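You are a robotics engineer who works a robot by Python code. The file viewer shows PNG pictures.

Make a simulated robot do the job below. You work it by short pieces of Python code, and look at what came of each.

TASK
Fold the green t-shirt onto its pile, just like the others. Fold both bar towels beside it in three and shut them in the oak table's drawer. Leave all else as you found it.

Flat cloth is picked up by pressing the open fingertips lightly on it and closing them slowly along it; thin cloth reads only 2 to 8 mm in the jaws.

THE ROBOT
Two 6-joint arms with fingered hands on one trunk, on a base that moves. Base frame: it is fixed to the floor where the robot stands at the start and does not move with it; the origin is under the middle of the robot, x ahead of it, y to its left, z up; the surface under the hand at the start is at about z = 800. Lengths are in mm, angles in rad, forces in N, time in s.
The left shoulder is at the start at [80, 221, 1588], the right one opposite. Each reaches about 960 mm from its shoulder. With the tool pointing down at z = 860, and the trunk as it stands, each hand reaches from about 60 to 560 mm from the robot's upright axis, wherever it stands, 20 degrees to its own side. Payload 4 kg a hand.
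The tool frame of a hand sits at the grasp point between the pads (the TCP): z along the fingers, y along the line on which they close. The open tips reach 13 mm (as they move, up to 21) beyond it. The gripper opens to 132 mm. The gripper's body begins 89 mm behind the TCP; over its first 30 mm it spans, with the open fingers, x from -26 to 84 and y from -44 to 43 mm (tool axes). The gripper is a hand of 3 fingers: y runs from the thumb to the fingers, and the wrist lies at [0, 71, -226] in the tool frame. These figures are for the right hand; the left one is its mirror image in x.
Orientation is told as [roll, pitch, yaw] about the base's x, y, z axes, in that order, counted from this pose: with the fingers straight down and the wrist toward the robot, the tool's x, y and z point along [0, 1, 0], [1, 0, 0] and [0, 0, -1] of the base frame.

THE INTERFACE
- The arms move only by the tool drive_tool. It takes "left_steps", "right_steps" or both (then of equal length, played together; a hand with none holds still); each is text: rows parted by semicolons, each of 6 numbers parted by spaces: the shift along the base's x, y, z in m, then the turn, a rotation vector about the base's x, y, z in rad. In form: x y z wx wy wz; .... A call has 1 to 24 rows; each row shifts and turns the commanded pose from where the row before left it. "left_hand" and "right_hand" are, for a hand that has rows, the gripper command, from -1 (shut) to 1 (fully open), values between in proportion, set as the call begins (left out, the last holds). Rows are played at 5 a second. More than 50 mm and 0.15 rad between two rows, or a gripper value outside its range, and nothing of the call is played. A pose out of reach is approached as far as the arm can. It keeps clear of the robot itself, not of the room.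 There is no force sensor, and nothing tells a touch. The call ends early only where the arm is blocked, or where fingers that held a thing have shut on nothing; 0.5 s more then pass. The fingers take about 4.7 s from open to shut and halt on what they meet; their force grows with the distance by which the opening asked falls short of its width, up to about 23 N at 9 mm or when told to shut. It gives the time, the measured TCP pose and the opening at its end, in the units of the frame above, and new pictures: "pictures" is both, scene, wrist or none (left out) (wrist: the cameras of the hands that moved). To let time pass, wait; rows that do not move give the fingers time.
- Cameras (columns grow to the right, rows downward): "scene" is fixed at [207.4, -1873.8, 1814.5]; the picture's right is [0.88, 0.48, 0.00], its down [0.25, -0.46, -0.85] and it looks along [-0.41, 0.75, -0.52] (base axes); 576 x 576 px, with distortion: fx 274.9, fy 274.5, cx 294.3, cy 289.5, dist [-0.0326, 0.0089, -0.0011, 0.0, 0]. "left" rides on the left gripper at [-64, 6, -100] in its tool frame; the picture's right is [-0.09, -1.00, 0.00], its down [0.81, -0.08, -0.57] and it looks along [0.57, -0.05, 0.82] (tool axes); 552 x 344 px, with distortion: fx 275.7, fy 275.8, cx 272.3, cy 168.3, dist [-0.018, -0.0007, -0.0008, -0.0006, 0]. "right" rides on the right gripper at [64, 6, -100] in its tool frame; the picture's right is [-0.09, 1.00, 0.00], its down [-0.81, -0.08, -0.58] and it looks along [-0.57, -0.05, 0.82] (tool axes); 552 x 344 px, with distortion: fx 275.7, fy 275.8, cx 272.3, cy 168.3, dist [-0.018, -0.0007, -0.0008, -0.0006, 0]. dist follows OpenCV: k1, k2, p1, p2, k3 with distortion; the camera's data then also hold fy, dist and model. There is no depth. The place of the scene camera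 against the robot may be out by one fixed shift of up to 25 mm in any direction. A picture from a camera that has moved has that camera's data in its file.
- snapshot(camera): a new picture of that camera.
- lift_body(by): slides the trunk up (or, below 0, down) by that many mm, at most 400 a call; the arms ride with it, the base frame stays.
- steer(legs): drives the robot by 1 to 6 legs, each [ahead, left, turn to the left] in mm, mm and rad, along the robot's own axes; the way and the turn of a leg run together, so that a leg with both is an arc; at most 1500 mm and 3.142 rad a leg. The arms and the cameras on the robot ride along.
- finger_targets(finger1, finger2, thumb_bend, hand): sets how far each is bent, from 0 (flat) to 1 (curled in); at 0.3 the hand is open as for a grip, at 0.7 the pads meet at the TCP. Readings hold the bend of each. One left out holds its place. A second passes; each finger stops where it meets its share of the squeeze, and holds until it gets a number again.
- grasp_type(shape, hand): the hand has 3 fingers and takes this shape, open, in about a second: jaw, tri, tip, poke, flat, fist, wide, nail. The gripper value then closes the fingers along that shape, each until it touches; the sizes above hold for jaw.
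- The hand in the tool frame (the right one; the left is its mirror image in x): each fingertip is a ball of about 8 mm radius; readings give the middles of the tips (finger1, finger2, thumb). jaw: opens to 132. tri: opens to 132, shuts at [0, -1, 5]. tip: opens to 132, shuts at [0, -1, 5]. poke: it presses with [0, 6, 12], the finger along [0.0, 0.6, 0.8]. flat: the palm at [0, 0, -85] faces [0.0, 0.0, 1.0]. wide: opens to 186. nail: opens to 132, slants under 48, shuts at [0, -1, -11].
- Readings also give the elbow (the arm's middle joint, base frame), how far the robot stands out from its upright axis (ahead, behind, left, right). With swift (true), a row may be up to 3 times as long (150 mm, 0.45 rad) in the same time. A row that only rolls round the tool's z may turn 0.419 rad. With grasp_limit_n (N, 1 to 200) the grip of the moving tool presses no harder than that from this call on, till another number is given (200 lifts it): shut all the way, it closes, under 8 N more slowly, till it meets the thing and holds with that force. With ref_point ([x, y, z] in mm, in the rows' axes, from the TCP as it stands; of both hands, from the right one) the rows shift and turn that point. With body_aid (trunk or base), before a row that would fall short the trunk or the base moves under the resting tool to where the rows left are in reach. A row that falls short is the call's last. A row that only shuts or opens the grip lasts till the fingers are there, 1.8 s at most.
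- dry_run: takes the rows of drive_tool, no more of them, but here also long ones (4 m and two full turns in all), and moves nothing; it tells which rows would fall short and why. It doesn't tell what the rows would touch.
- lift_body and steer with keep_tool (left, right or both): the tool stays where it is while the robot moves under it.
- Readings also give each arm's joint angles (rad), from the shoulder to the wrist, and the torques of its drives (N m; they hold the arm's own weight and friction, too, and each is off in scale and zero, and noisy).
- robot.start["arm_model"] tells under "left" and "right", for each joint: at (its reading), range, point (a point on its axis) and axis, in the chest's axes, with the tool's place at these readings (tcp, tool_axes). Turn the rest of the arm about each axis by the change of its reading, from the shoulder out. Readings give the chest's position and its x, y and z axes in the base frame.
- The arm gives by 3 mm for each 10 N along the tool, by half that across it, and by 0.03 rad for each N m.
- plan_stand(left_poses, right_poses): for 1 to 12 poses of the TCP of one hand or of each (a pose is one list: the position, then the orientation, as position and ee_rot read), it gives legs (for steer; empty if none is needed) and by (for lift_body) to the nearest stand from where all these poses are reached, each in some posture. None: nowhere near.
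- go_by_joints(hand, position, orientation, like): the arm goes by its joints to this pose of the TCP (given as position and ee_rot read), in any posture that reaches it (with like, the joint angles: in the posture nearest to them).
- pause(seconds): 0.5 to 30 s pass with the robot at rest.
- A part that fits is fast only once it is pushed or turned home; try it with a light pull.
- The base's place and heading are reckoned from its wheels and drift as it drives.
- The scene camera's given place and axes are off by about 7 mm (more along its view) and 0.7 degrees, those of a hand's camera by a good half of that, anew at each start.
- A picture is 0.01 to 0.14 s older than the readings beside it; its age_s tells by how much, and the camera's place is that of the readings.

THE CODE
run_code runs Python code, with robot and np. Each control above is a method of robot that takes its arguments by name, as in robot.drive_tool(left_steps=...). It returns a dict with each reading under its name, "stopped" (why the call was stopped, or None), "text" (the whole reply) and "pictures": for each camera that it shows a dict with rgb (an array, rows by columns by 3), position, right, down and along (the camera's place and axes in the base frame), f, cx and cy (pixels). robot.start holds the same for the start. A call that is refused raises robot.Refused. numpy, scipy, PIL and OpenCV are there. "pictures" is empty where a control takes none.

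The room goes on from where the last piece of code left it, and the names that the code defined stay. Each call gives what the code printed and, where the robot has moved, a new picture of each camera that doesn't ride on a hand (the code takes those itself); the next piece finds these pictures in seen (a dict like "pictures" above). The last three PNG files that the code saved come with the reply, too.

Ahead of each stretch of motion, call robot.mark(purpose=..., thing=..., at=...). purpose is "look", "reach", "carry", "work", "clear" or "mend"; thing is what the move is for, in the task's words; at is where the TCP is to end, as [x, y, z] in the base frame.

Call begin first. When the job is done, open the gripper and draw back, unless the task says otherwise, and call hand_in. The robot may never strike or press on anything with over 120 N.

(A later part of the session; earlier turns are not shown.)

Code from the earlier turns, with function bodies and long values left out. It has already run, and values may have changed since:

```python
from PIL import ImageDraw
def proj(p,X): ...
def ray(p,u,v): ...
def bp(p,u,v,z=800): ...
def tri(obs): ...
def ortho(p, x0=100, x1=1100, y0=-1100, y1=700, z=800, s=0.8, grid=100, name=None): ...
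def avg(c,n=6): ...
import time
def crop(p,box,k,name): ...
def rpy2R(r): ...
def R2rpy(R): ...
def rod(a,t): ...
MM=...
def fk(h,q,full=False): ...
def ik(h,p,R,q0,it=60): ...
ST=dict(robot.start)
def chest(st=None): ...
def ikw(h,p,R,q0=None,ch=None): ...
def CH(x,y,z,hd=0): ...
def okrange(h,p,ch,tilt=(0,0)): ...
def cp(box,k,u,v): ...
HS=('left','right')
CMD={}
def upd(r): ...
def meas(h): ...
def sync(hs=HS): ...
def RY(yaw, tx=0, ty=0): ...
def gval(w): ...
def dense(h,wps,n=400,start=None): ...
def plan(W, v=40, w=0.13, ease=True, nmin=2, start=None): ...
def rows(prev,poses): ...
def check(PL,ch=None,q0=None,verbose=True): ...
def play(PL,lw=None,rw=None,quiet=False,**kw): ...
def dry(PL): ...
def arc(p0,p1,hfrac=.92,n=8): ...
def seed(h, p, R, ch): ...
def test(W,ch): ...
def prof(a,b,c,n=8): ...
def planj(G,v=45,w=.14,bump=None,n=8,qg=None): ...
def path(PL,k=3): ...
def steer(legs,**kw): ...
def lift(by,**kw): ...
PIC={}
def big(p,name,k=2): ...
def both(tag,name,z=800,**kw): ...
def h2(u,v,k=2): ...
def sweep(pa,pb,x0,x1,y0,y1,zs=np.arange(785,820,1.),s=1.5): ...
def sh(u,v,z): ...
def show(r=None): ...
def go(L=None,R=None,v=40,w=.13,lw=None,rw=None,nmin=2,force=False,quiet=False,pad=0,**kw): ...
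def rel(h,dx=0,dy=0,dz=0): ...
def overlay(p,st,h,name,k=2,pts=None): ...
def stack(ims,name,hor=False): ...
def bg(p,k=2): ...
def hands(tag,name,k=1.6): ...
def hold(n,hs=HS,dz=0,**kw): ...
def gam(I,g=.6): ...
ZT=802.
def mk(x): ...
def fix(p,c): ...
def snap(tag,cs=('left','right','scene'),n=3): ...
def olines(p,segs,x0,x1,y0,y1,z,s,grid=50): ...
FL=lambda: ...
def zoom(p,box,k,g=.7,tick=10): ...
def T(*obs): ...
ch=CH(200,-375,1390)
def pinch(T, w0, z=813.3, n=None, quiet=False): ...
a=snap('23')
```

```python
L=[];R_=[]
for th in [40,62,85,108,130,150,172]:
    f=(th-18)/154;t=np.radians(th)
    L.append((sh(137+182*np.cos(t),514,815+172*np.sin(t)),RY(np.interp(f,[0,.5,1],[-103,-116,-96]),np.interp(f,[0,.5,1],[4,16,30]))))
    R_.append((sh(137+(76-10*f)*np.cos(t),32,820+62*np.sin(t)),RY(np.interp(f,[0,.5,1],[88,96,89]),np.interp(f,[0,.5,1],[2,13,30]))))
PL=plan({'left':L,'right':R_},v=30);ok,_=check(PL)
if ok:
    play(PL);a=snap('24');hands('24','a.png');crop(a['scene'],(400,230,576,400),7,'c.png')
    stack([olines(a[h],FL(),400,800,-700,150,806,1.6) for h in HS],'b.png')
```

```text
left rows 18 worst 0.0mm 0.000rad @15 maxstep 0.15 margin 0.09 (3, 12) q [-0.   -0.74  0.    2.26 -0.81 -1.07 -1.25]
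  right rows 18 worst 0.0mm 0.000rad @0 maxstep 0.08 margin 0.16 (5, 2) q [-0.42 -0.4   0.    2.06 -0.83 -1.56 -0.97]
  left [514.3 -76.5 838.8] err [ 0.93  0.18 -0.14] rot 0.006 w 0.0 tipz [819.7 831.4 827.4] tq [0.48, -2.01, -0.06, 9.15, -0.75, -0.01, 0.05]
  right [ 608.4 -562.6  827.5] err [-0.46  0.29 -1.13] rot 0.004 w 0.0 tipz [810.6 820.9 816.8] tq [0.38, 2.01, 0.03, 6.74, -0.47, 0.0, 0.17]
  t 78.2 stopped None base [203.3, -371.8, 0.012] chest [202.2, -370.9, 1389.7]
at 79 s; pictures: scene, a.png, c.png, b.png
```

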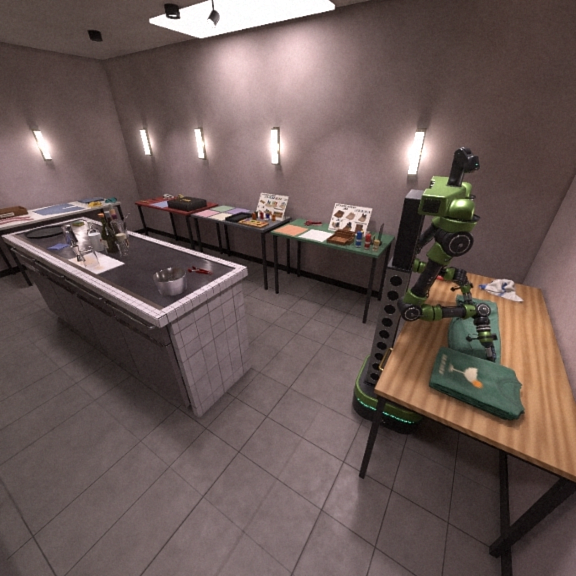

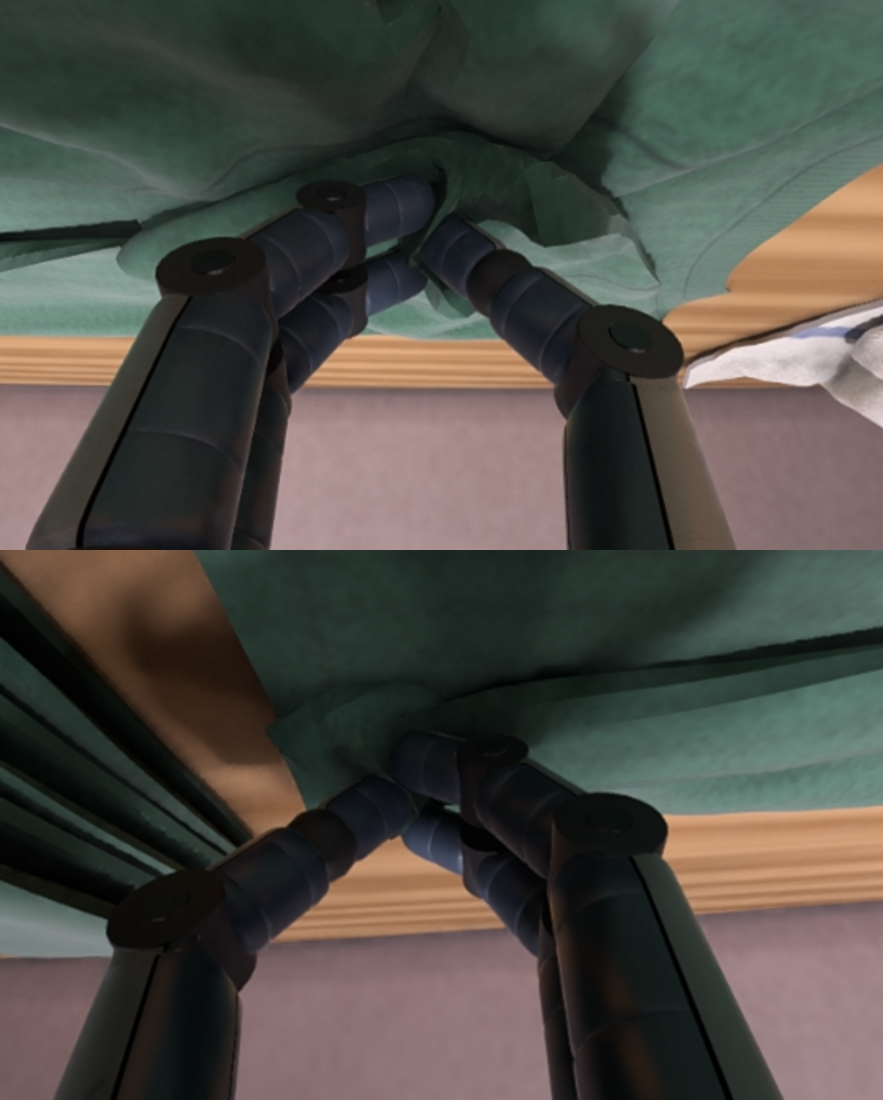

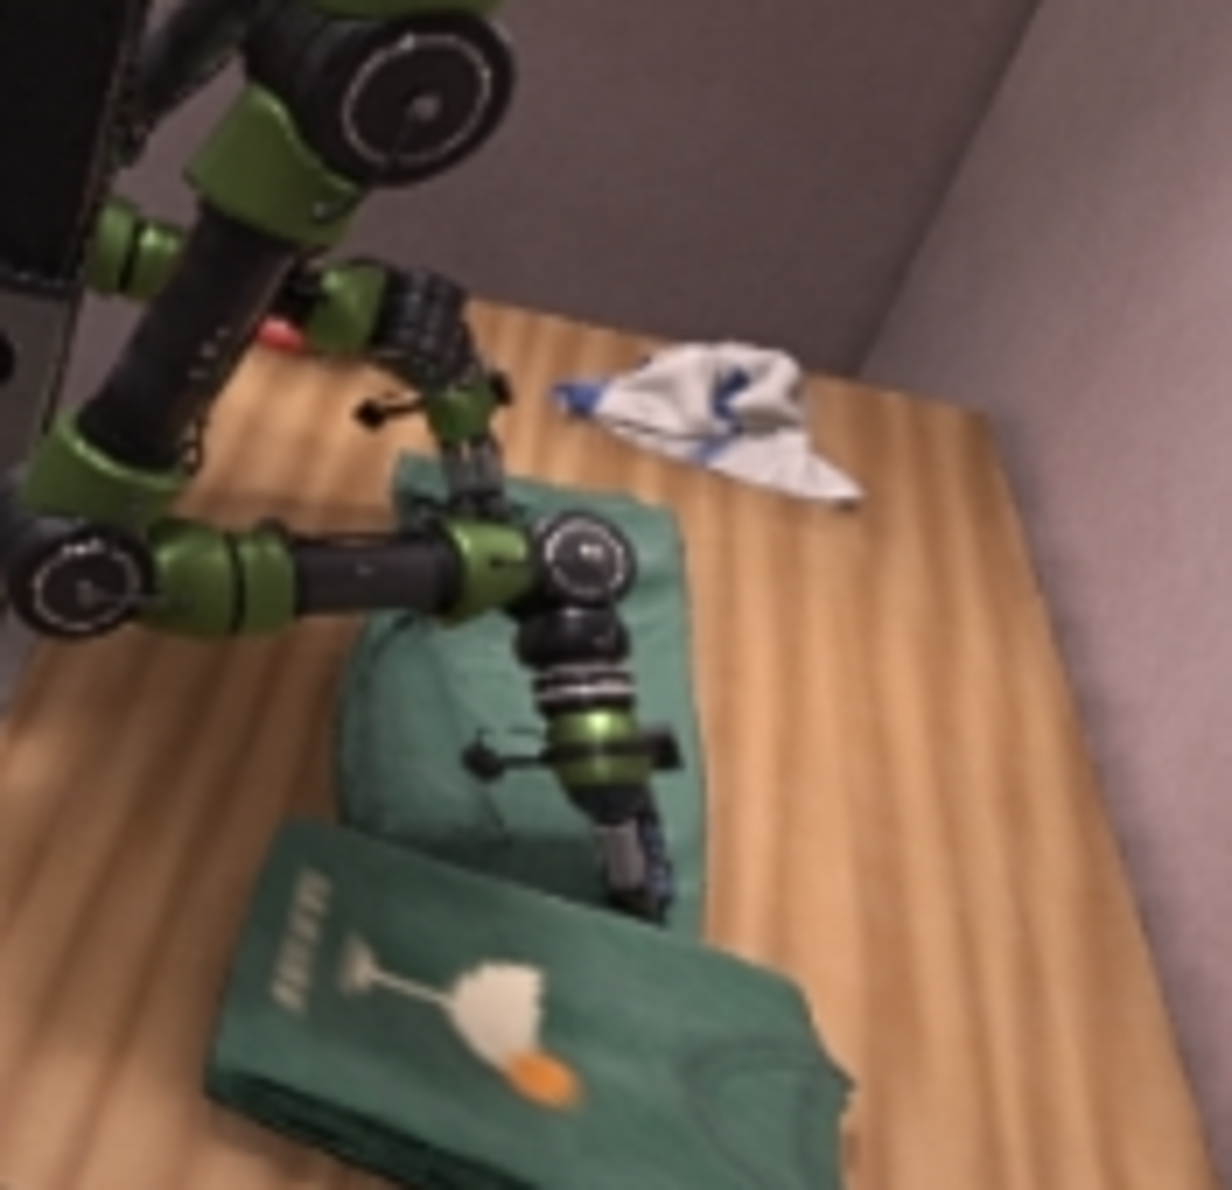

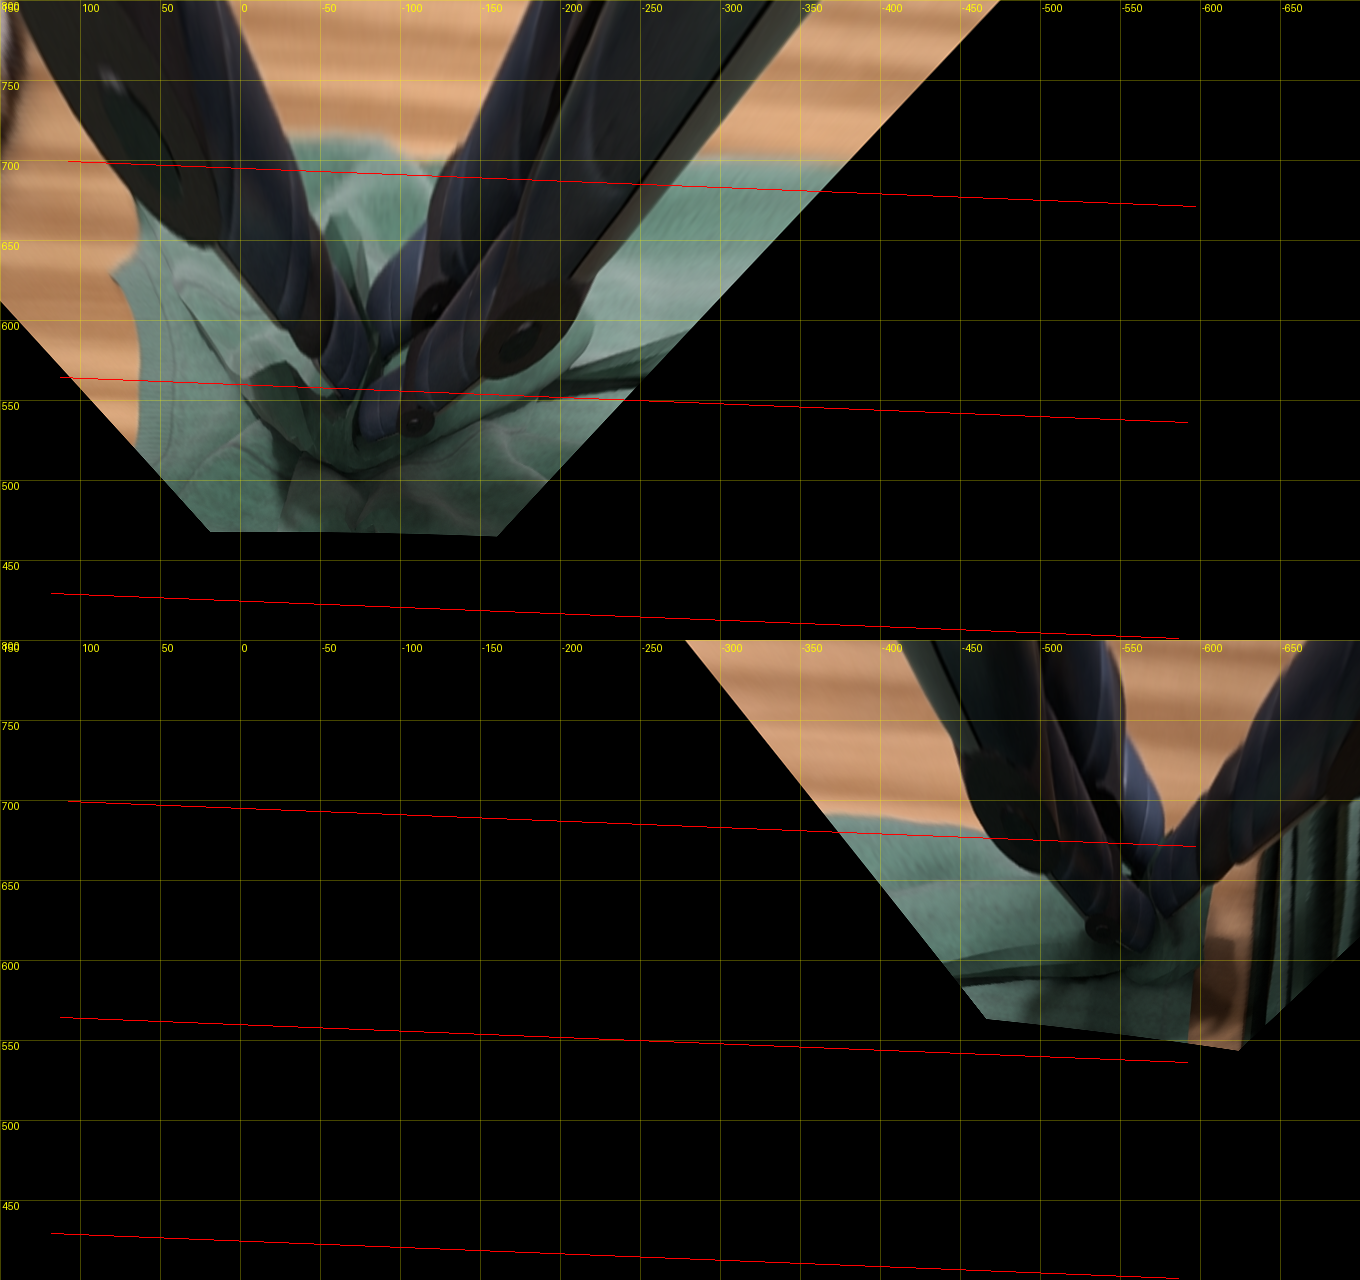

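```python
olines(PIC['24']['scene'],FL(),300,850,-750,200,ZT,1.3).save('c.png')
robot.mark(purpose='clear',thing='green t-shirt',at=list(sh(-70,514,900)))
pl,Rl=CMD['left'];pr,Rr=CMD['right']
PL={'left':[],'right':[]}
for f in [0,0,0.1,.3,.55,.8,1]:
    PL['left'].append((pl+np.array([-16,2,0])*f,Rl));PL['right'].append((pr+np.array([-22,-8,0])*f,Rr))
P2=plan({'left':[(pl+[-32,3,35],None),((490,-72,925),RY(-98,20))],'right':[(pr+[-35,-8,35],None),((560,-560,915),RY(89,14))]},v=30,start={h:PL[h][-1] for h in PL})
for h in PL: PL[h]+=P2[h]
ok,_=check(PL)
if ok:
    play(PL,lw=38,rw=38);a=snap('25');hands('25','a.png')
    stack([olines(a[h],FL(),400,800,-700,150,806,1.6) for h in HS],'b.png')
```

```text
left rows 12 worst 0.0mm 0.000rad @5 maxstep 0.15 margin 0.02 (3, 11) q [ 0.04 -0.7   0.    2.54 -0.68 -1.39 -1.66]
  right rows 12 worst 0.0mm 0.000rad @0 maxstep 0.17 margin 0.01 (5, 11) q [-0.41 -0.31  0.    2.32 -0.8  -2.   -1.4 ]
  left [490.9 -71.6 924.5] err [ 0.9  0.4 -0.5] rot 0.005 w 39.1 tipz [907.1 914.7 914.2] tq [0.64, -2.0, -0.39, 9.77, -0.75, 0.2, 0.12]
  right [ 559.9 -559.5  913.2] err [-0.1  0.5 -1.8] rot 0.004 w 37.7 tipz [897.1 903.7 900. ] tq [0.35, 3.13, -0.19, 6.3, -0.47, 0.02, 0.19]
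  t 82.2 stopped None base [203.3, -371.8, 0.012] chest [202.6, -370.9, 1389.7]
at 82 s; pictures: scene, c.png, a.png, b.png
```

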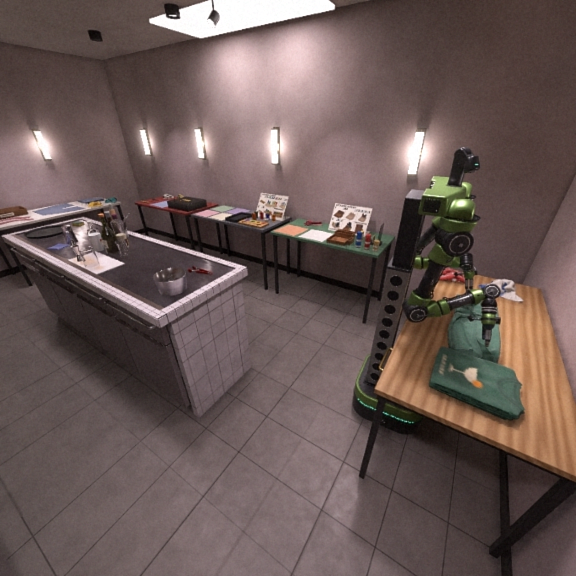

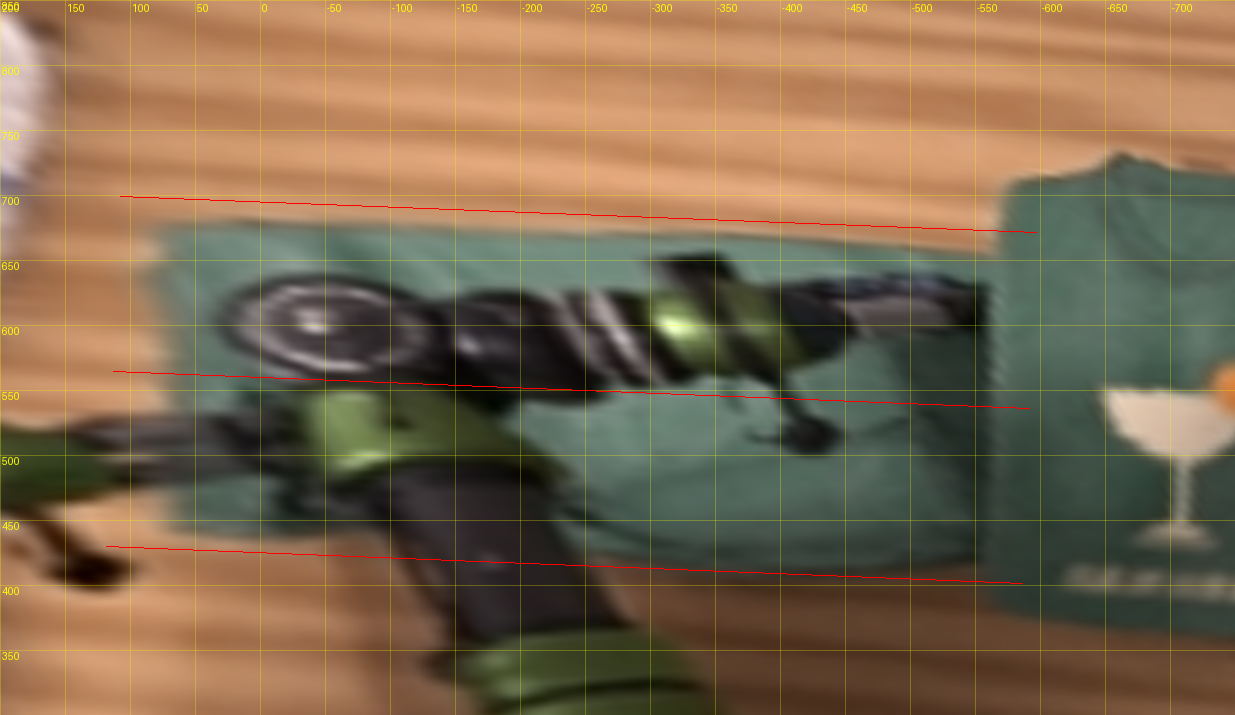

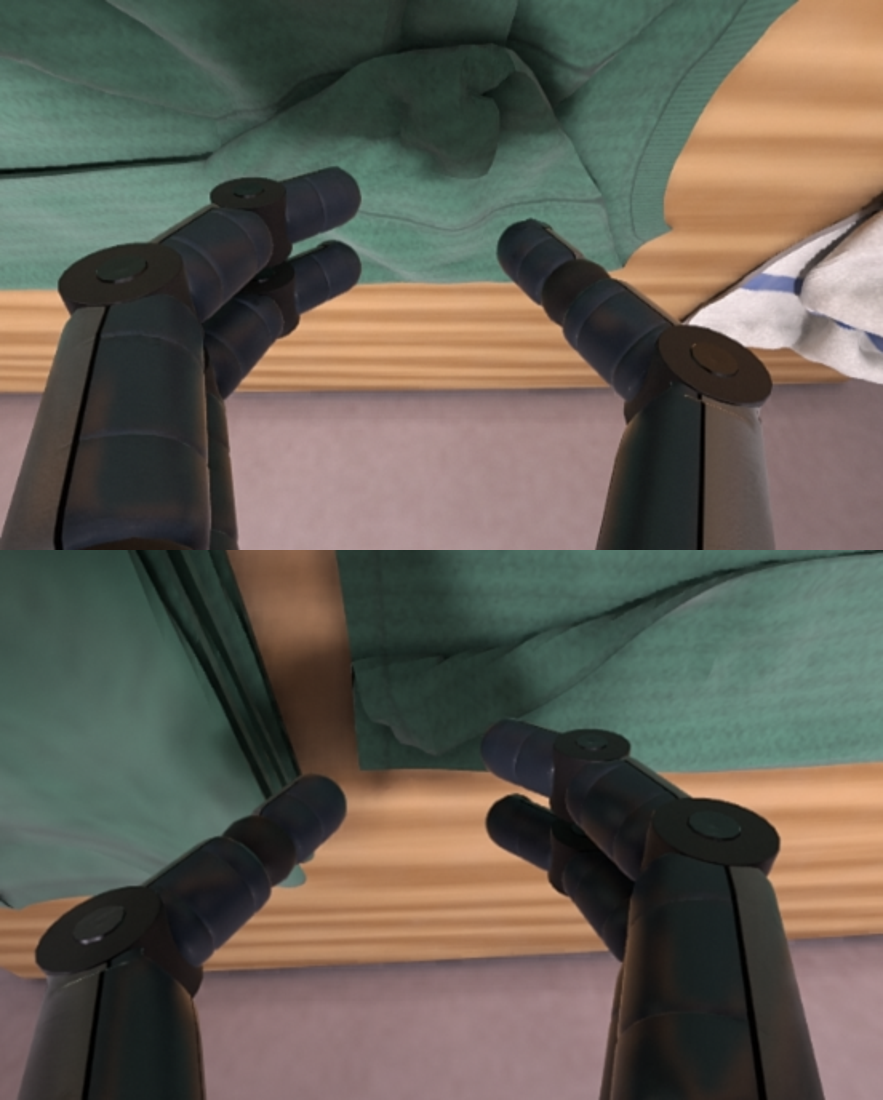

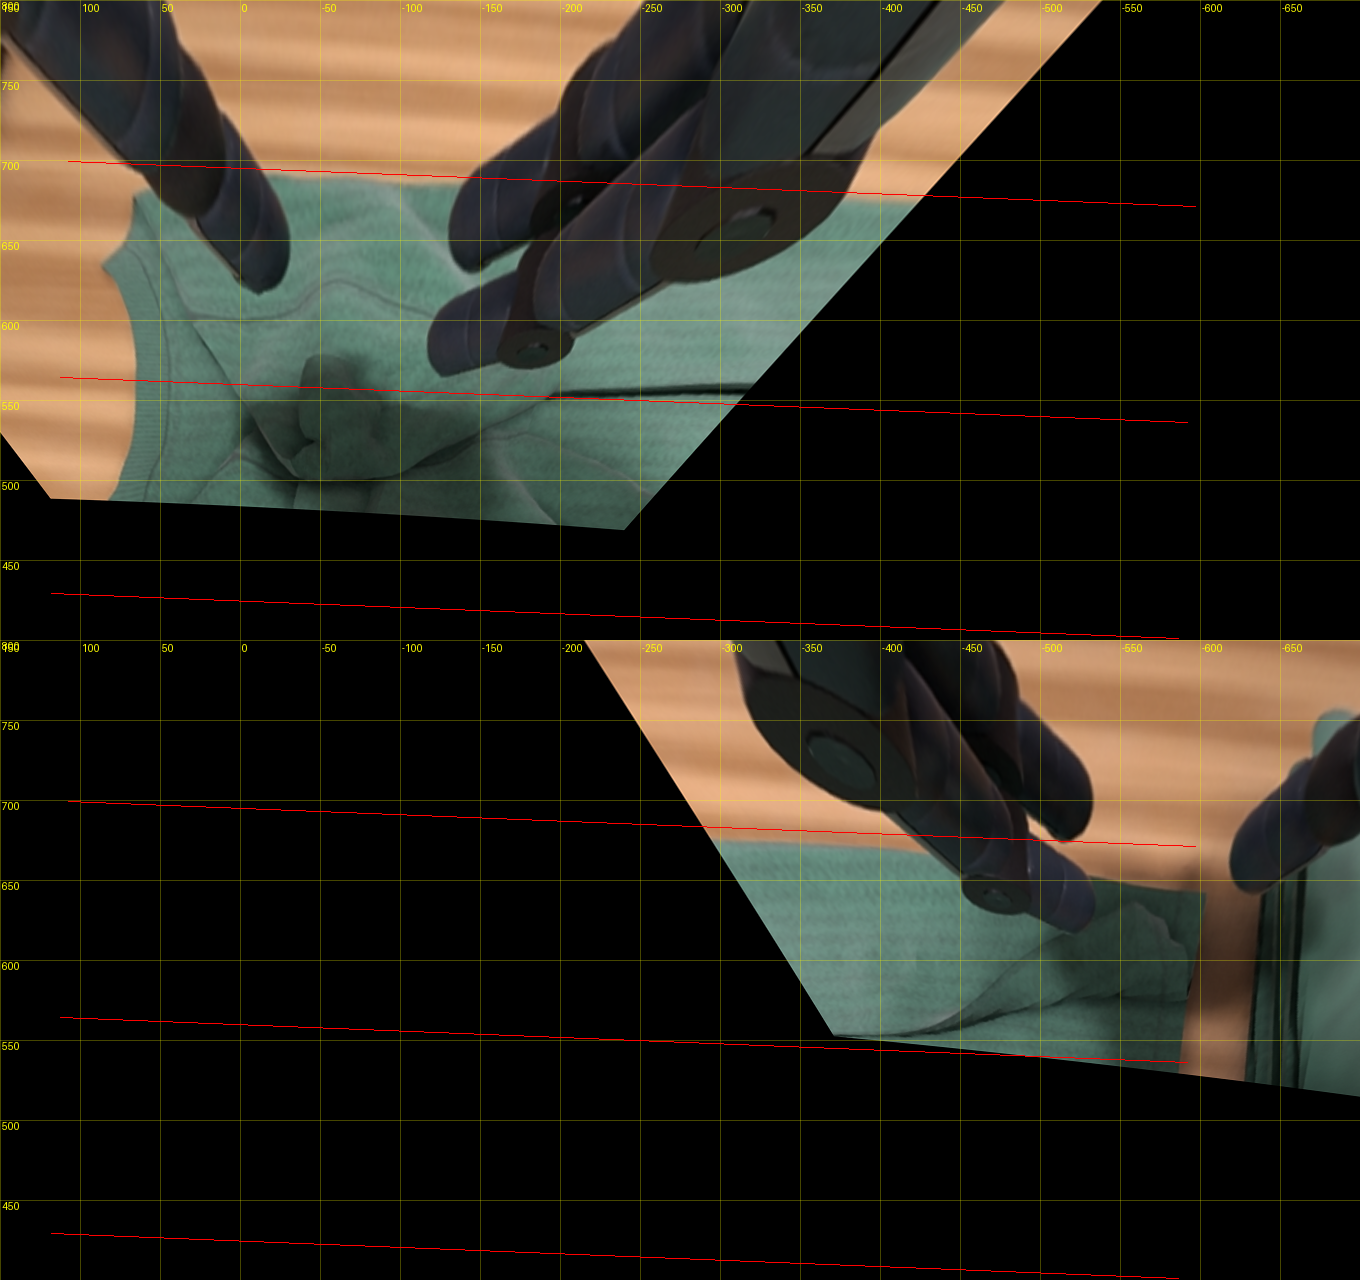

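```python
import itertools
def segd(a,b,c,d):
    t=np.linspace(0,1,9)[:,None];P_=a+(b-a)*t;e=d-c;s=np.clip((P_-c)@e/(e@e+1e-9),0,1)[:,None];return np.linalg.norm(P_-(c+e*s),axis=1).min()
def caps(h,q):
    p,R,pts,axs=fk(h,q,True);sx=1 if h=='right' else -1;T_=lambda v:p+R@np.array(v,float)
    return [(pts[1],pts[2],55),(pts[2],pts[4],48),(pts[4],T_([0,0,-120]),45),(T_([-25*sx,0,-110]),T_([68*sx,6,-102]),18),(T_([0,-25,-90]),T_([0,25,-90]),28),(T_([0,0,-60]),T_([0,0,0]),25)]
def clear(ql,qr):
    return min(segd(a,b,c,d)-r-s for a,b,r in caps('left',ql) for c,d,s in caps('right',qr))
# closed form IK (elbow low, wrist branch as at the start unless flip)
def aik_setup(h):
    m=MM[h];q=m['at'].copy();q[[0,1,3,4,5,6]]=0;p,R,pts,axs=fk(h,q,True)
    return dict(p=p,R=R,pts=pts,axs=axs,wt=R.T@(pts[4]-p))
AZ={h:aik_setup(h) for h in HS}
for h in HS: print(h,AZ[h]['pts'],AZ[h]['axs'],AZ[h]['wt'],AZ[h]['R'],sep='\n')
```

```text
left
[[  75.5   222.9   103.7 ]
 [  75.79  222.81    0.1 ]
 [ 114.72  222.27 -374.78]
 [  77.01  222.1  -484.35]
 [  77.68  221.82 -716.89]
 [  77.88  221.78 -786.84]]
[[-0.  0.  1.]
 [ 0. -1.  0.]
 [ 0. -1.  0.]
 [-0.  0.  1.]
 [ 0. -1.  0.]
 [-0.  0.  1.]]
[  -0.05   70.67 -225.59]
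[[-0.    0.76  0.64]
 [ 1.    0.   -0.  ]
 [-0.    0.64 -0.76]]
right
[[  75.5  -218.8   104.2 ]
 [  75.79 -218.89    0.6 ]
 [ 114.73 -219.33 -374.31]
 [  77.11 -219.51 -483.82]
 [  77.69 -219.85 -716.35]
 [  77.88 -219.85 -786.3 ]]
[[ 0. -0. -1.]
 [ 0. -1.  0.]
 [ 0. -1.  0.]
 [ 0. -0. -1.]
 [-0. -1.  0.]
 [ 0. -0. -1.]]
[  -0.     70.66 -225.58]
[[ 0.    0.76  0.64]
 [ 1.    0.   -0.  ]
 [-0.    0.64 -0.76]]
at 82 s; pictures: none, as the robot has not moved
```

```python
def Rz_(t): c,s=np.cos(t),np.sin(t);return np.array([[c,-s,0],[s,c,0],[0,0,1.]])
def Rp_(t): c,s=np.cos(t),np.sin(t);return np.array([[c,0,-s],[0,1,0],[s,0,c]])
LA,LB=np.hypot(38.9,374.9),np.hypot(37,342.1);AA,AB=np.arctan2(38.9,374.9),np.arctan2(-37,342.1)
def aik(h,p,R,flip=False):
    Z=AZ[h];s=1 if h=='left' else -1;W=p+R@Z['wt']-Z['pts'][1]
    az=np.arctan2(W[1],W[0]);r=np.hypot(W[0],W[1]);d=np.hypot(r,W[2])
    c=(d*d-LA*LA-LB*LB)/(2*LA*LB);over=max(0,d-(LA+LB-8))
    e=np.arccos(np.clip(c,-1,1));q2=np.arctan2(r,-W[2])-np.arctan2(LB*np.sin(e),LA+LB*np.cos(e))-AA;q4=e+AA-AB
    M=(Rz_(az)@Rp_(q2+q4)).T@R@Z['R'].T
    b=np.arccos(np.clip(M[2,2],-1,1));q6=b if flip else -b;sb=np.sin(q6) if abs(np.sin(q6))>1e-6 else 1e-6
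    a5=np.arctan2(-M[1,2]/sb,-M[0,2]/sb);a7=np.arctan2(-M[2,1]/sb,M[2,0]/sb)
    q=np.array([s*az,q2,0,q4,s*a5,q6,s*a7]);rg=MM[h]['rg']
    m=np.minimum(q-rg[:,0],rg[:,1]-q);m[2]=9
    return q,min(m.min(),b-.2,(r-70)/200,(LA+LB-8-d)/100)
def aikw(h,p,R,ch=None,flip=False):
    c,A=ch if ch is not None else chest();return aik(h,A.T@(np.array(p,float)-c),A.T@R,flip)
for h in HS: print(aikw(h,*meas(h)),ST[h+'_joint angles'])
def score(W,ch,clr=True):
    mg=9;Q={}
    for h in W:
        Q[h]=[]
        for p,R in W[h]:
            q,m=aikw(h,p,R,ch);mg=min(mg,m)
            if Q[h] and np.abs(q-Q[h][-1]).max()>2: mg=-1
            Q[h].append(q)
            if mg<0: return mg,-99
    return mg,(min(clear(a,b) for a,b in zip(Q['left'],Q['right'])) if clr and len(W)==2 else 999)
def colgap(x,y,hd):
    # gap between the column (x -220..-80, y +-130) and the table's near edge
    pts=np.array([[a,b] for a in(-220,-80) for b in(-130,130)])@Rz_(hd)[:2,:2].T+[x,y]
    return min(200+.05*q[1]-q[0] for q in pts)
res=[]
for lf in (True,False):
  for yl,yr in itertools.product((90,-90),repeat=2):
    far=[(625,-570,815),(630,-480,1010),(640,-260,1080),(650,-40,1010),(655,50,835)];near=[(445,-555,815),(450,-470,1010),(455,-255,1080),(460,-35,1010),(465,55,835)]
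    tl=[0,-10,-20,-25,-30]
    W={'left':[(p,RY(yl,0,t)) for p,t in zip(far if lf else near,tl)],'right':[(p,RY(yr,0,t)) for p,t in zip(near if lf else far,tl)]}
    best=[]
    for x,y,hd,cz in itertools.product((0,70,140,210),range(-600,151,75),np.radians([-60,-45,-30,-15,0,15,30,45,60]),(1440,1510,1585)):
        if colgap(x,y,hd)<30: continue
        m,c=score(W,CH(x,y,cz,hd))
        if m>0: best.append((round(min(m,c/150),2),round(m,2),round(c),x,y,round(np.degrees(hd)),cz))
    print(lf,yl,yr,sorted(best)[::-1][:3])
```

```text
(array([ 0.04, -0.7 ,  0.  ,  2.54, -0.68, -1.38, -1.67]), np.float64(0.026243661474896207)) [0.056, -0.714, 0.0, 2.545, -0.672, -1.368, -1.674]
(array([-0.41, -0.32,  0.  ,  2.32, -0.81, -1.99, -1.39]), np.float64(0.018422104255623628)) [-0.424, -0.321, 0.0, 2.328, -0.81, -1.998, -1.382]
True 90 90 []
True 90 -90 []
True -90 90 []
True -90 -90 []
False 90 90 []
False 90 -90 []
False -90 90 []
False -90 -90 []
at 82 s; pictures: none, as the robot has not moved
```

```python
def bestor(h,p,yaw,tx,ty,ch,dy=(0,),dtx=(0,),dty=(0,)):
    b=None
    for a,t1,t2 in itertools.product(dy,dtx,dty):
        R=RY(yaw+a,tx+t1,ty+t2);q,m=aikw(h,p,R,ch);s=min(m,.25)-.002*(abs(a)+abs(t1)+abs(t2))
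        if b is None or s>b[0]: b=(s,m,q,(yaw+a,tx+t1,ty+t2))
    return b
t0=time.time()
for lf in (True,False):
  for yl,yr in itertools.product((90,-90),repeat=2):
    out=[]
    for x,hd,cz in itertools.product((0,70,140),np.radians([-45,-30,-15,0,15,30,45]),(1440,1510,1585)):
        if colgap(x,-600,hd)<25: continue
        ph=[]
        for f,n,t,fl in [((625,-570,815),(445,-555,815),0,0),((640,-260,1040),(455,-255,1040),-15,1),((655,50,835),(465,55,835),-25,2)]:
            okk=[]
            for dy in range(-450,451,75):
                ch=CH(x,f[1]+dy,cz,hd);kw=[{},dict(dy=(-20,0,20),dtx=(0,15),dty=(0,)),dict(dy=(-15,0,15),dtx=(0,10))][fl]
                a=bestor('left',f if lf else n,yl,0,t,ch,**kw)
                if a[1]<.05: continue
                b=bestor('right',n if lf else f,yr,0,t,ch,**kw)
                if b[1]<.05: continue
                c=clear(a[2],b[2])
                if c>15: okk.append(dy)
            ph.append(okk)
            if not okk:break
        if len(ph)==3 and ph[2]: out.append((min(map(len,ph)),x,round(np.degrees(hd)),cz,ph))
    print(lf,yl,yr,len(out));[print('   ',o) for o in sorted(out)[::-1][:4]]
print(time.time()-t0)
```

```text
True 90 90 14
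    (3, 140, -30, 1440, [[225, 300, 375], [225, 300, 375, 450], [225, 300, 375, 450]])
    (2, 140, -15, 1510, [[150, 225], [225, 300, 375, 450], [150, 225]])
    (2, 140, -15, 1440, [[225, 300], [225, 300, 375, 450], [225, 300, 375]])
    (2, 140, -30, 1585, [[150, 225], [150, 225, 300, 375, 450], [150, 225]])
True 90 -90 28
    (6, 140, -30, 1510, [[-75, 0, 75, 150, 225, 300], [0, 75, 150, 225, 300, 375, 450], [0, 75, 150, 225, 300, 375]])
    (6, 70, -45, 1440, [[0, 75, 150, 225, 300, 375], [75, 150, 225, 300, 375, 450], [75, 150, 225, 300, 375, 450]])
    (5, 140, 0, 1510, [[-225, -150, -75, 0, 75, 150], [0, 75, 150, 225, 300, 375], [-75, 0, 75, 150, 225]])
    (5, 140, -15, 1510, [[-150, -75, 0, 75, 150, 225], [0, 75, 150, 225, 300, 375, 450], [0, 75, 150, 225, 300]])
True -90 90 1
    (1, 140, -15, 1585, [[0], [300], [150]])
True -90 -90 0
False 90 90 0
False 90 -90 28
    (6, 70, 45, 1510, [[-300, -225, -150, -75, 0, 75], [-450, -375, -300, -225, -150, -75], [-225, -150, -75, 0, 75, 150]])
    (6, 70, 30, 1510, [[-225, -150, -75, 0, 75, 150], [-375, -300, -225, -150, -75, 0], [-225, -150, -75, 0, 75, 150, 225]])
    (5, 140, 30, 1585, [[-225, -150, -75, 0, 75], [-375, -300, -225, -150, -75, 0, 75], [-150, -75, 0, 75, 150]])
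    (5, 140, 30, 1510, [[-300, -225, -150, -75, 0, 75, 150], [-300, -225, -150, -75, 0], [-225, -150, -75, 0, 75, 150, 225]])
False -90 90 0
False -90 -90 19
    (4, 140, 30, 1440, [[-375, -300, -225, -150], [-450, -375, -300, -225, -150], [-300, -225, -150, -75, 0]])
    (3, 140, 30, 1585, [[-225, -150, -75], [-375, -300, -225, -150, -75, 0], [-150, -75, 0, 150]])
    (3, 140, 30, 1510, [[-300, -225, -150], [-450, -375, -300, -225, -150, -75, 0], [-225, -150, -75]])
    (3, 140, 15, 1585, [[-150, -75, 0], [-300, -225, -150, -75, 0], [-75, 0, 150]])
5.132856607437134
at 82 s; pictures: none, as the robot has not moved
```

```python
def stands(fl,fr,yl,yr,tx,ty,xs,ys,hds,czs,kw={},top=5,cond=None):
    out=[]
    for x,y,hd,cz in itertools.product(xs,ys,hds,czs):
        if colgap(x,y,np.radians(hd))<25 or (cond and not cond(x,y,hd)): continue
        ch=CH(x,y,cz,np.radians(hd));a=bestor('left',fl,yl,tx,ty,ch,**kw)
        if a[1]<.03: continue
        b=bestor('right',fr,yr,tx,ty,ch,**kw)
        if b[1]<.03: continue
        c=clear(a[2],b[2]);out.append((round(float(min(a[0],b[0],c/150)),2),round(c),x,y,hd,cz,a[3],b[3]))
    out.sort(reverse=True);print(len(out));[print('   ',o) for o in out[:top]];return out
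for yl,yr in [(-90,-90),(90,-90),(90,90)]:
    print('pickup',yl,yr);_=stands((650,-265,818),(452,-255,818),yl,yr,0,0,range(0,221,55),range(-700,301,50),range(-75,31,15),(1450,1520,1585),dict(dy=(-15,0,15)))
for yl,yr in [(0,0),(170,0)]:
    print('lay',yl,yr);_=stands((385,-668,885),(375,-866,885),yl,yr,35,0,range(-250,101,50),range(-900,-499,50),range(-30,16,15),(1450,1520,1585),dict(dy=(-15,0,15)),cond=lambda x,y,hd:x<=-150 or y>=-650)
I=zoom(PIC['25']['scene'],(340,350,440,450),9,.5);D=ImageDraw.Draw(I)
bx,by,bh=ST['robot x, y, heading']
for hw,hl,col in [(250,290,(255,0,0)),(290,290,(0,255,255))]:
    pts=[(proj(PIC['25']['scene'],np.array([bx+a,by+b,0]))+.5-[340,350])*9 for a,b in[(-hl,hw),(-hl,-hw),(hl,-hw),(hl,hw)]];D.line([tuple(p) for p in pts],fill=col)
I.save('a.png');print(bp(PIC['25']['scene'],361,476,0))
```

```text
pickup -90 -90
320
    (0.22, 36, 110, -150, -45, 1585, (-105, 0, 0), (-105, 0, 0))
    (0.2, 30, 110, -300, -30, 1585, (-90, 0, 0), (-105, 0, 0))
    (0.2, 30, 55, -200, -45, 1520, (-90, 0, 0), (-105, 0, 0))
    (0.19, 28, 220, -200, 0, 1520, (-105, 0, 0), (-90, 0, 0))
    (0.19, 28, 165, -100, -30, 1520, (-105, 0, 0), (-90, 0, 0))
pickup 90 -90
448
    (0.25, 69, 220, 0, -15, 1520, (90, 0, 0), (-90, 0, 0))
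    (0.25, 69, 220, -50, -15, 1520, (90, 0, 0), (-90, 0, 0))
    (0.25, 69, 220, -100, -15, 1585, (90, 0, 0), (-90, 0, 0))
    (0.25, 69, 220, -100, -15, 1520, (90, 0, 0), (-90, 0, 0))
    (0.25, 69, 165, 0, -30, 1520, (90, 0, 0), (-90, 0, 0))
pickup 90 90
303
    (0.25, 67, 220, 50, -15, 1450, (90, 0, 0), (90, 0, 0))
    (0.25, 67, 220, 0, -15, 1520, (90, 0, 0), (90, 0, 0))
    (0.25, 67, 165, 100, -30, 1450, (90, 0, 0), (90, 0, 0))
    (0.25, 65, 110, 200, -60, 1450, (90, 0, 0), (90, 0, 0))
    (0.25, 64, 110, 150, -45, 1450, (90, 0, 0), (90, 0, 0))
lay 0 0
486
    (0.22, 44, 100, -500, -15, 1450, (15, 35, 0), (15, 35, 0))
    (0.22, 44, 100, -500, -30, 1450, (15, 35, 0), (15, 35, 0))
    (0.22, 44, 50, -500, 0, 1450, (15, 35, 0), (15, 35, 0))
    (0.22, 44, 50, -500, -15, 1450, (15, 35, 0), (15, 35, 0))
    (0.22, 44, 50, -550, -15, 1450, (15, 35, 0), (15, 35, 0))
lay 170 0
497
    (0.25, 69, 100, -650, 0, 1585, (170, 35, 0), (0, 35, 0))
    (0.25, 69, 100, -650, 0, 1520, (170, 35, 0), (0, 35, 0))
    (0.25, 69, 100, -650, -15, 1585, (170, 35, 0), (0, 35, 0))
    (0.25, 69, 100, -650, -15, 1520, (170, 35, 0), (0, 35, 0))
    (0.25, 69, 100, -650, -30, 1585, (170, 35, 0), (0, 35, 0))
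[ 184.29 -977.71    0.  ]
at 82 s; pictures: a.png
```

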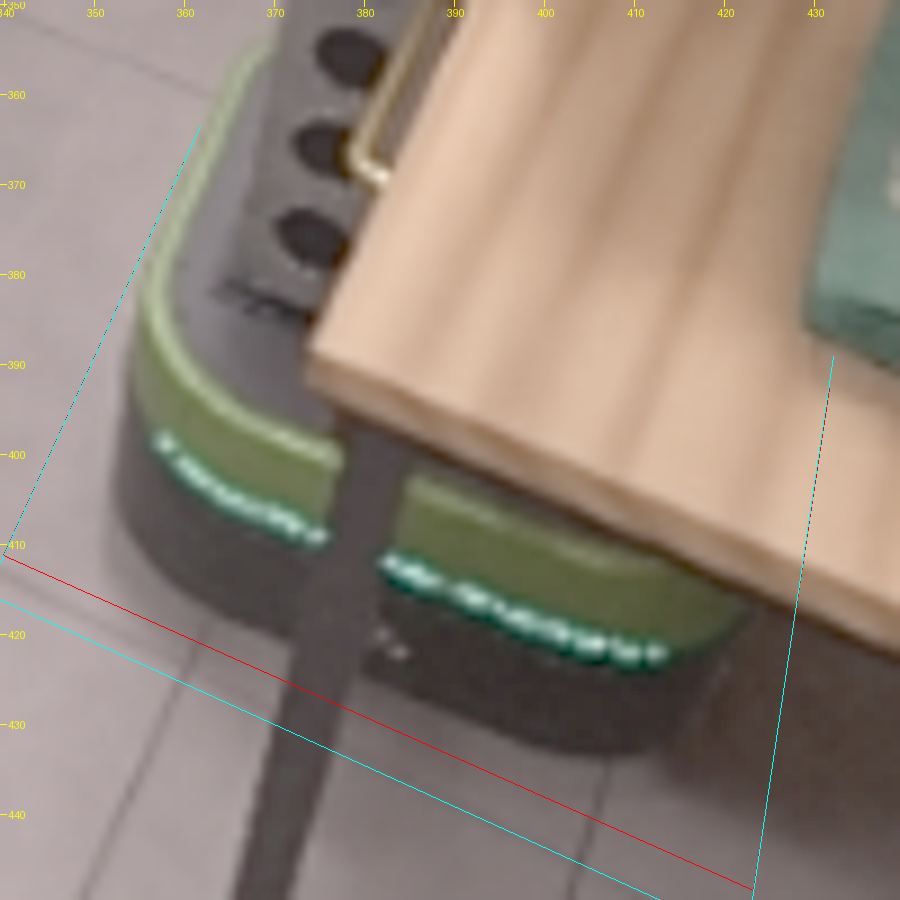

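```python
robot.mark(purpose='mend',thing='green t-shirt',at=[590,-55,838])
go(((535,-58,888),RY(-97,12)),None,v=30,lw=14)
a=snap('26',['left'],6)
stack([zoom(PIC['25']['left'],(180,0,400,150),5),zoom(a['left'],(170,0,390,190),5)],'a.png')
```

```text
left [535.9 -57.6 887.9] err [ 0.9  0.4 -0.1] rot 0.006 w 15.5 tipz [873.3 877.5 879.3] tq [0.52, 0.19, -0.21, 9.77, -0.75, 0.29, 0.1]
  right [ 559.7 -559.6  913.1] err [-0.3  0.4 -1.9] rot 0.006 w 37.7 tipz [896.9 903.7 899.9] tq [0.4, 2.76, -0.11, 6.61, -0.49, 0.11, 0.15]
  t 83.3 stopped None base [203.3, -371.8, 0.012] chest [202.2, -371.0, 1389.7]
at 83 s; pictures: scene, a.png
```

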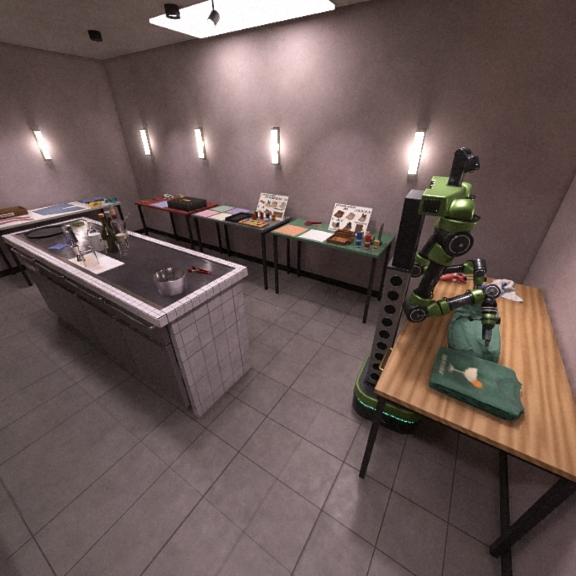

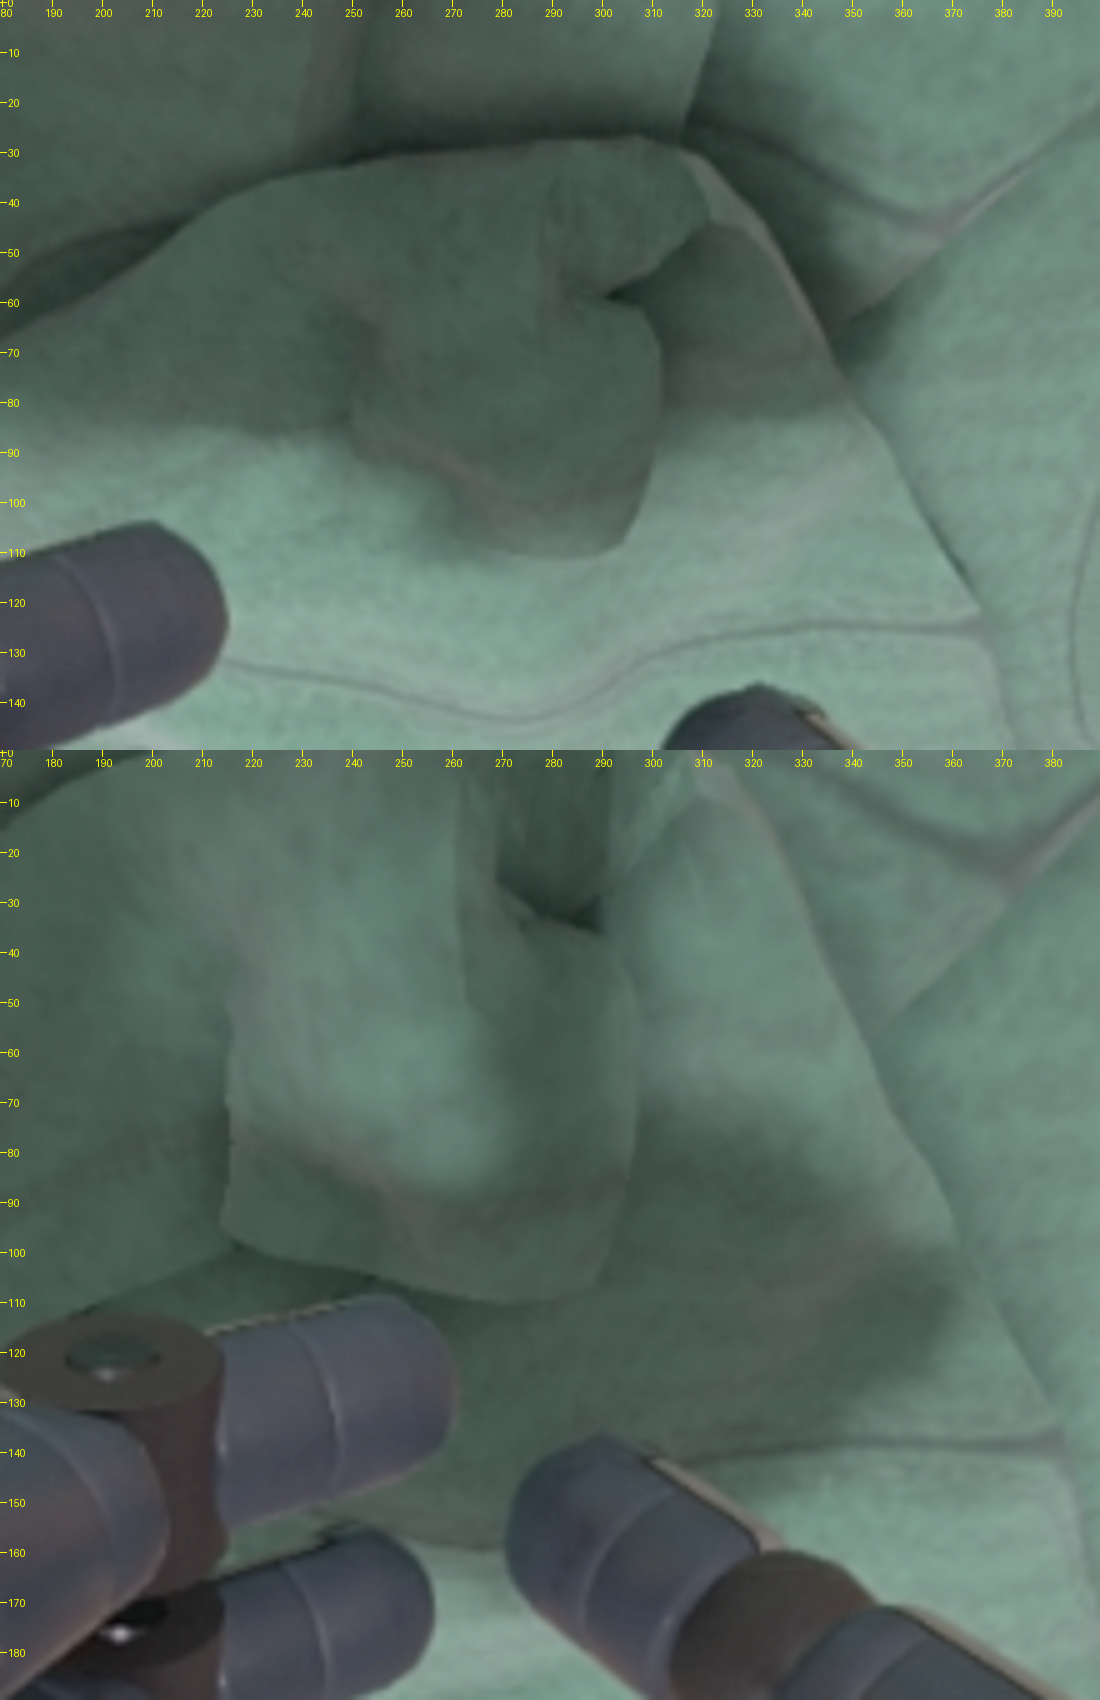

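```python
print(T(('25','left',304,108),('26','left',288,106)))
print(T(('25','left',301,59),('26','left',284,34)))
print(T(('25','left',250,88),('26','left',214,96)))
print(T(('25','left',375,124),('26','left',381,137)))
print(T(('25','left',321,44),('26','left',309,9)))
```

```text
(array([545.75, -45.56, 837.15]), [array([-0.1,  0. ]), array([ 0.1, -0. ])])
(array([508.91, -48.07, 828.7 ]), [array([ 0.6, -0.2]), array([-0.8,  0.3])])
(array([554.69, -91.87, 804.49]), [array([-3.2,  4.1]), array([ 4.1, -5. ])])
(array([589.73,  24.75, 816.07]), [array([0.1, 0. ]), array([-0.1, -0. ])])
(array([496.55, -36.46, 832.46]), [array([ 0.2, -0.1]), array([-0.2,  0.1])])
at 83 s; pictures: none, as the robot has not moved
```

```python
L=[((572,-58,868),RY(-97,6)),((574,-58,838),RY(-97,4)),((520,-58,838),RY(-97,4)),((482,-60,845),RY(-97,4)),((455,-60,858),RY(-97,4)),((445,-60,905),RY(-100,6))]
PL=plan({'left':L},v=22);ok,_=check(PL)
if ok:
    play(PL);a=snap('27');big(a['left'],'a.png');olines(a['left'],FL(),380,750,-350,150,812,2).save('b.png')
```

```text
left rows 13 worst 0.0mm 0.000rad @2 maxstep 0.09 margin 0.05 (3, 12) q [ 0.13 -0.68  0.    2.52 -0.65 -1.5  -1.91]
  left [445.9 -59.3 904.1] err [ 0.9  0.7 -0.9] rot 0.002 w 14.5 tipz [889.4 892.7 891.9] tq [0.8, -2.02, -0.24, 9.81, -0.64, 0.17, 0.0]
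  right [ 559.9 -559.5  913. ] err [-0.1  0.5 -2. ] rot 0.006 w 37.7 tipz [896.8 903.5 899.9] tq [0.53, 3.11, 0.05, 6.42, -0.49, 0.13, 0.15]
  t 86.6 stopped None base [203.3, -371.8, 0.012] chest [202.5, -370.9, 1389.7]
at 87 s; pictures: scene, a.png, b.png
```

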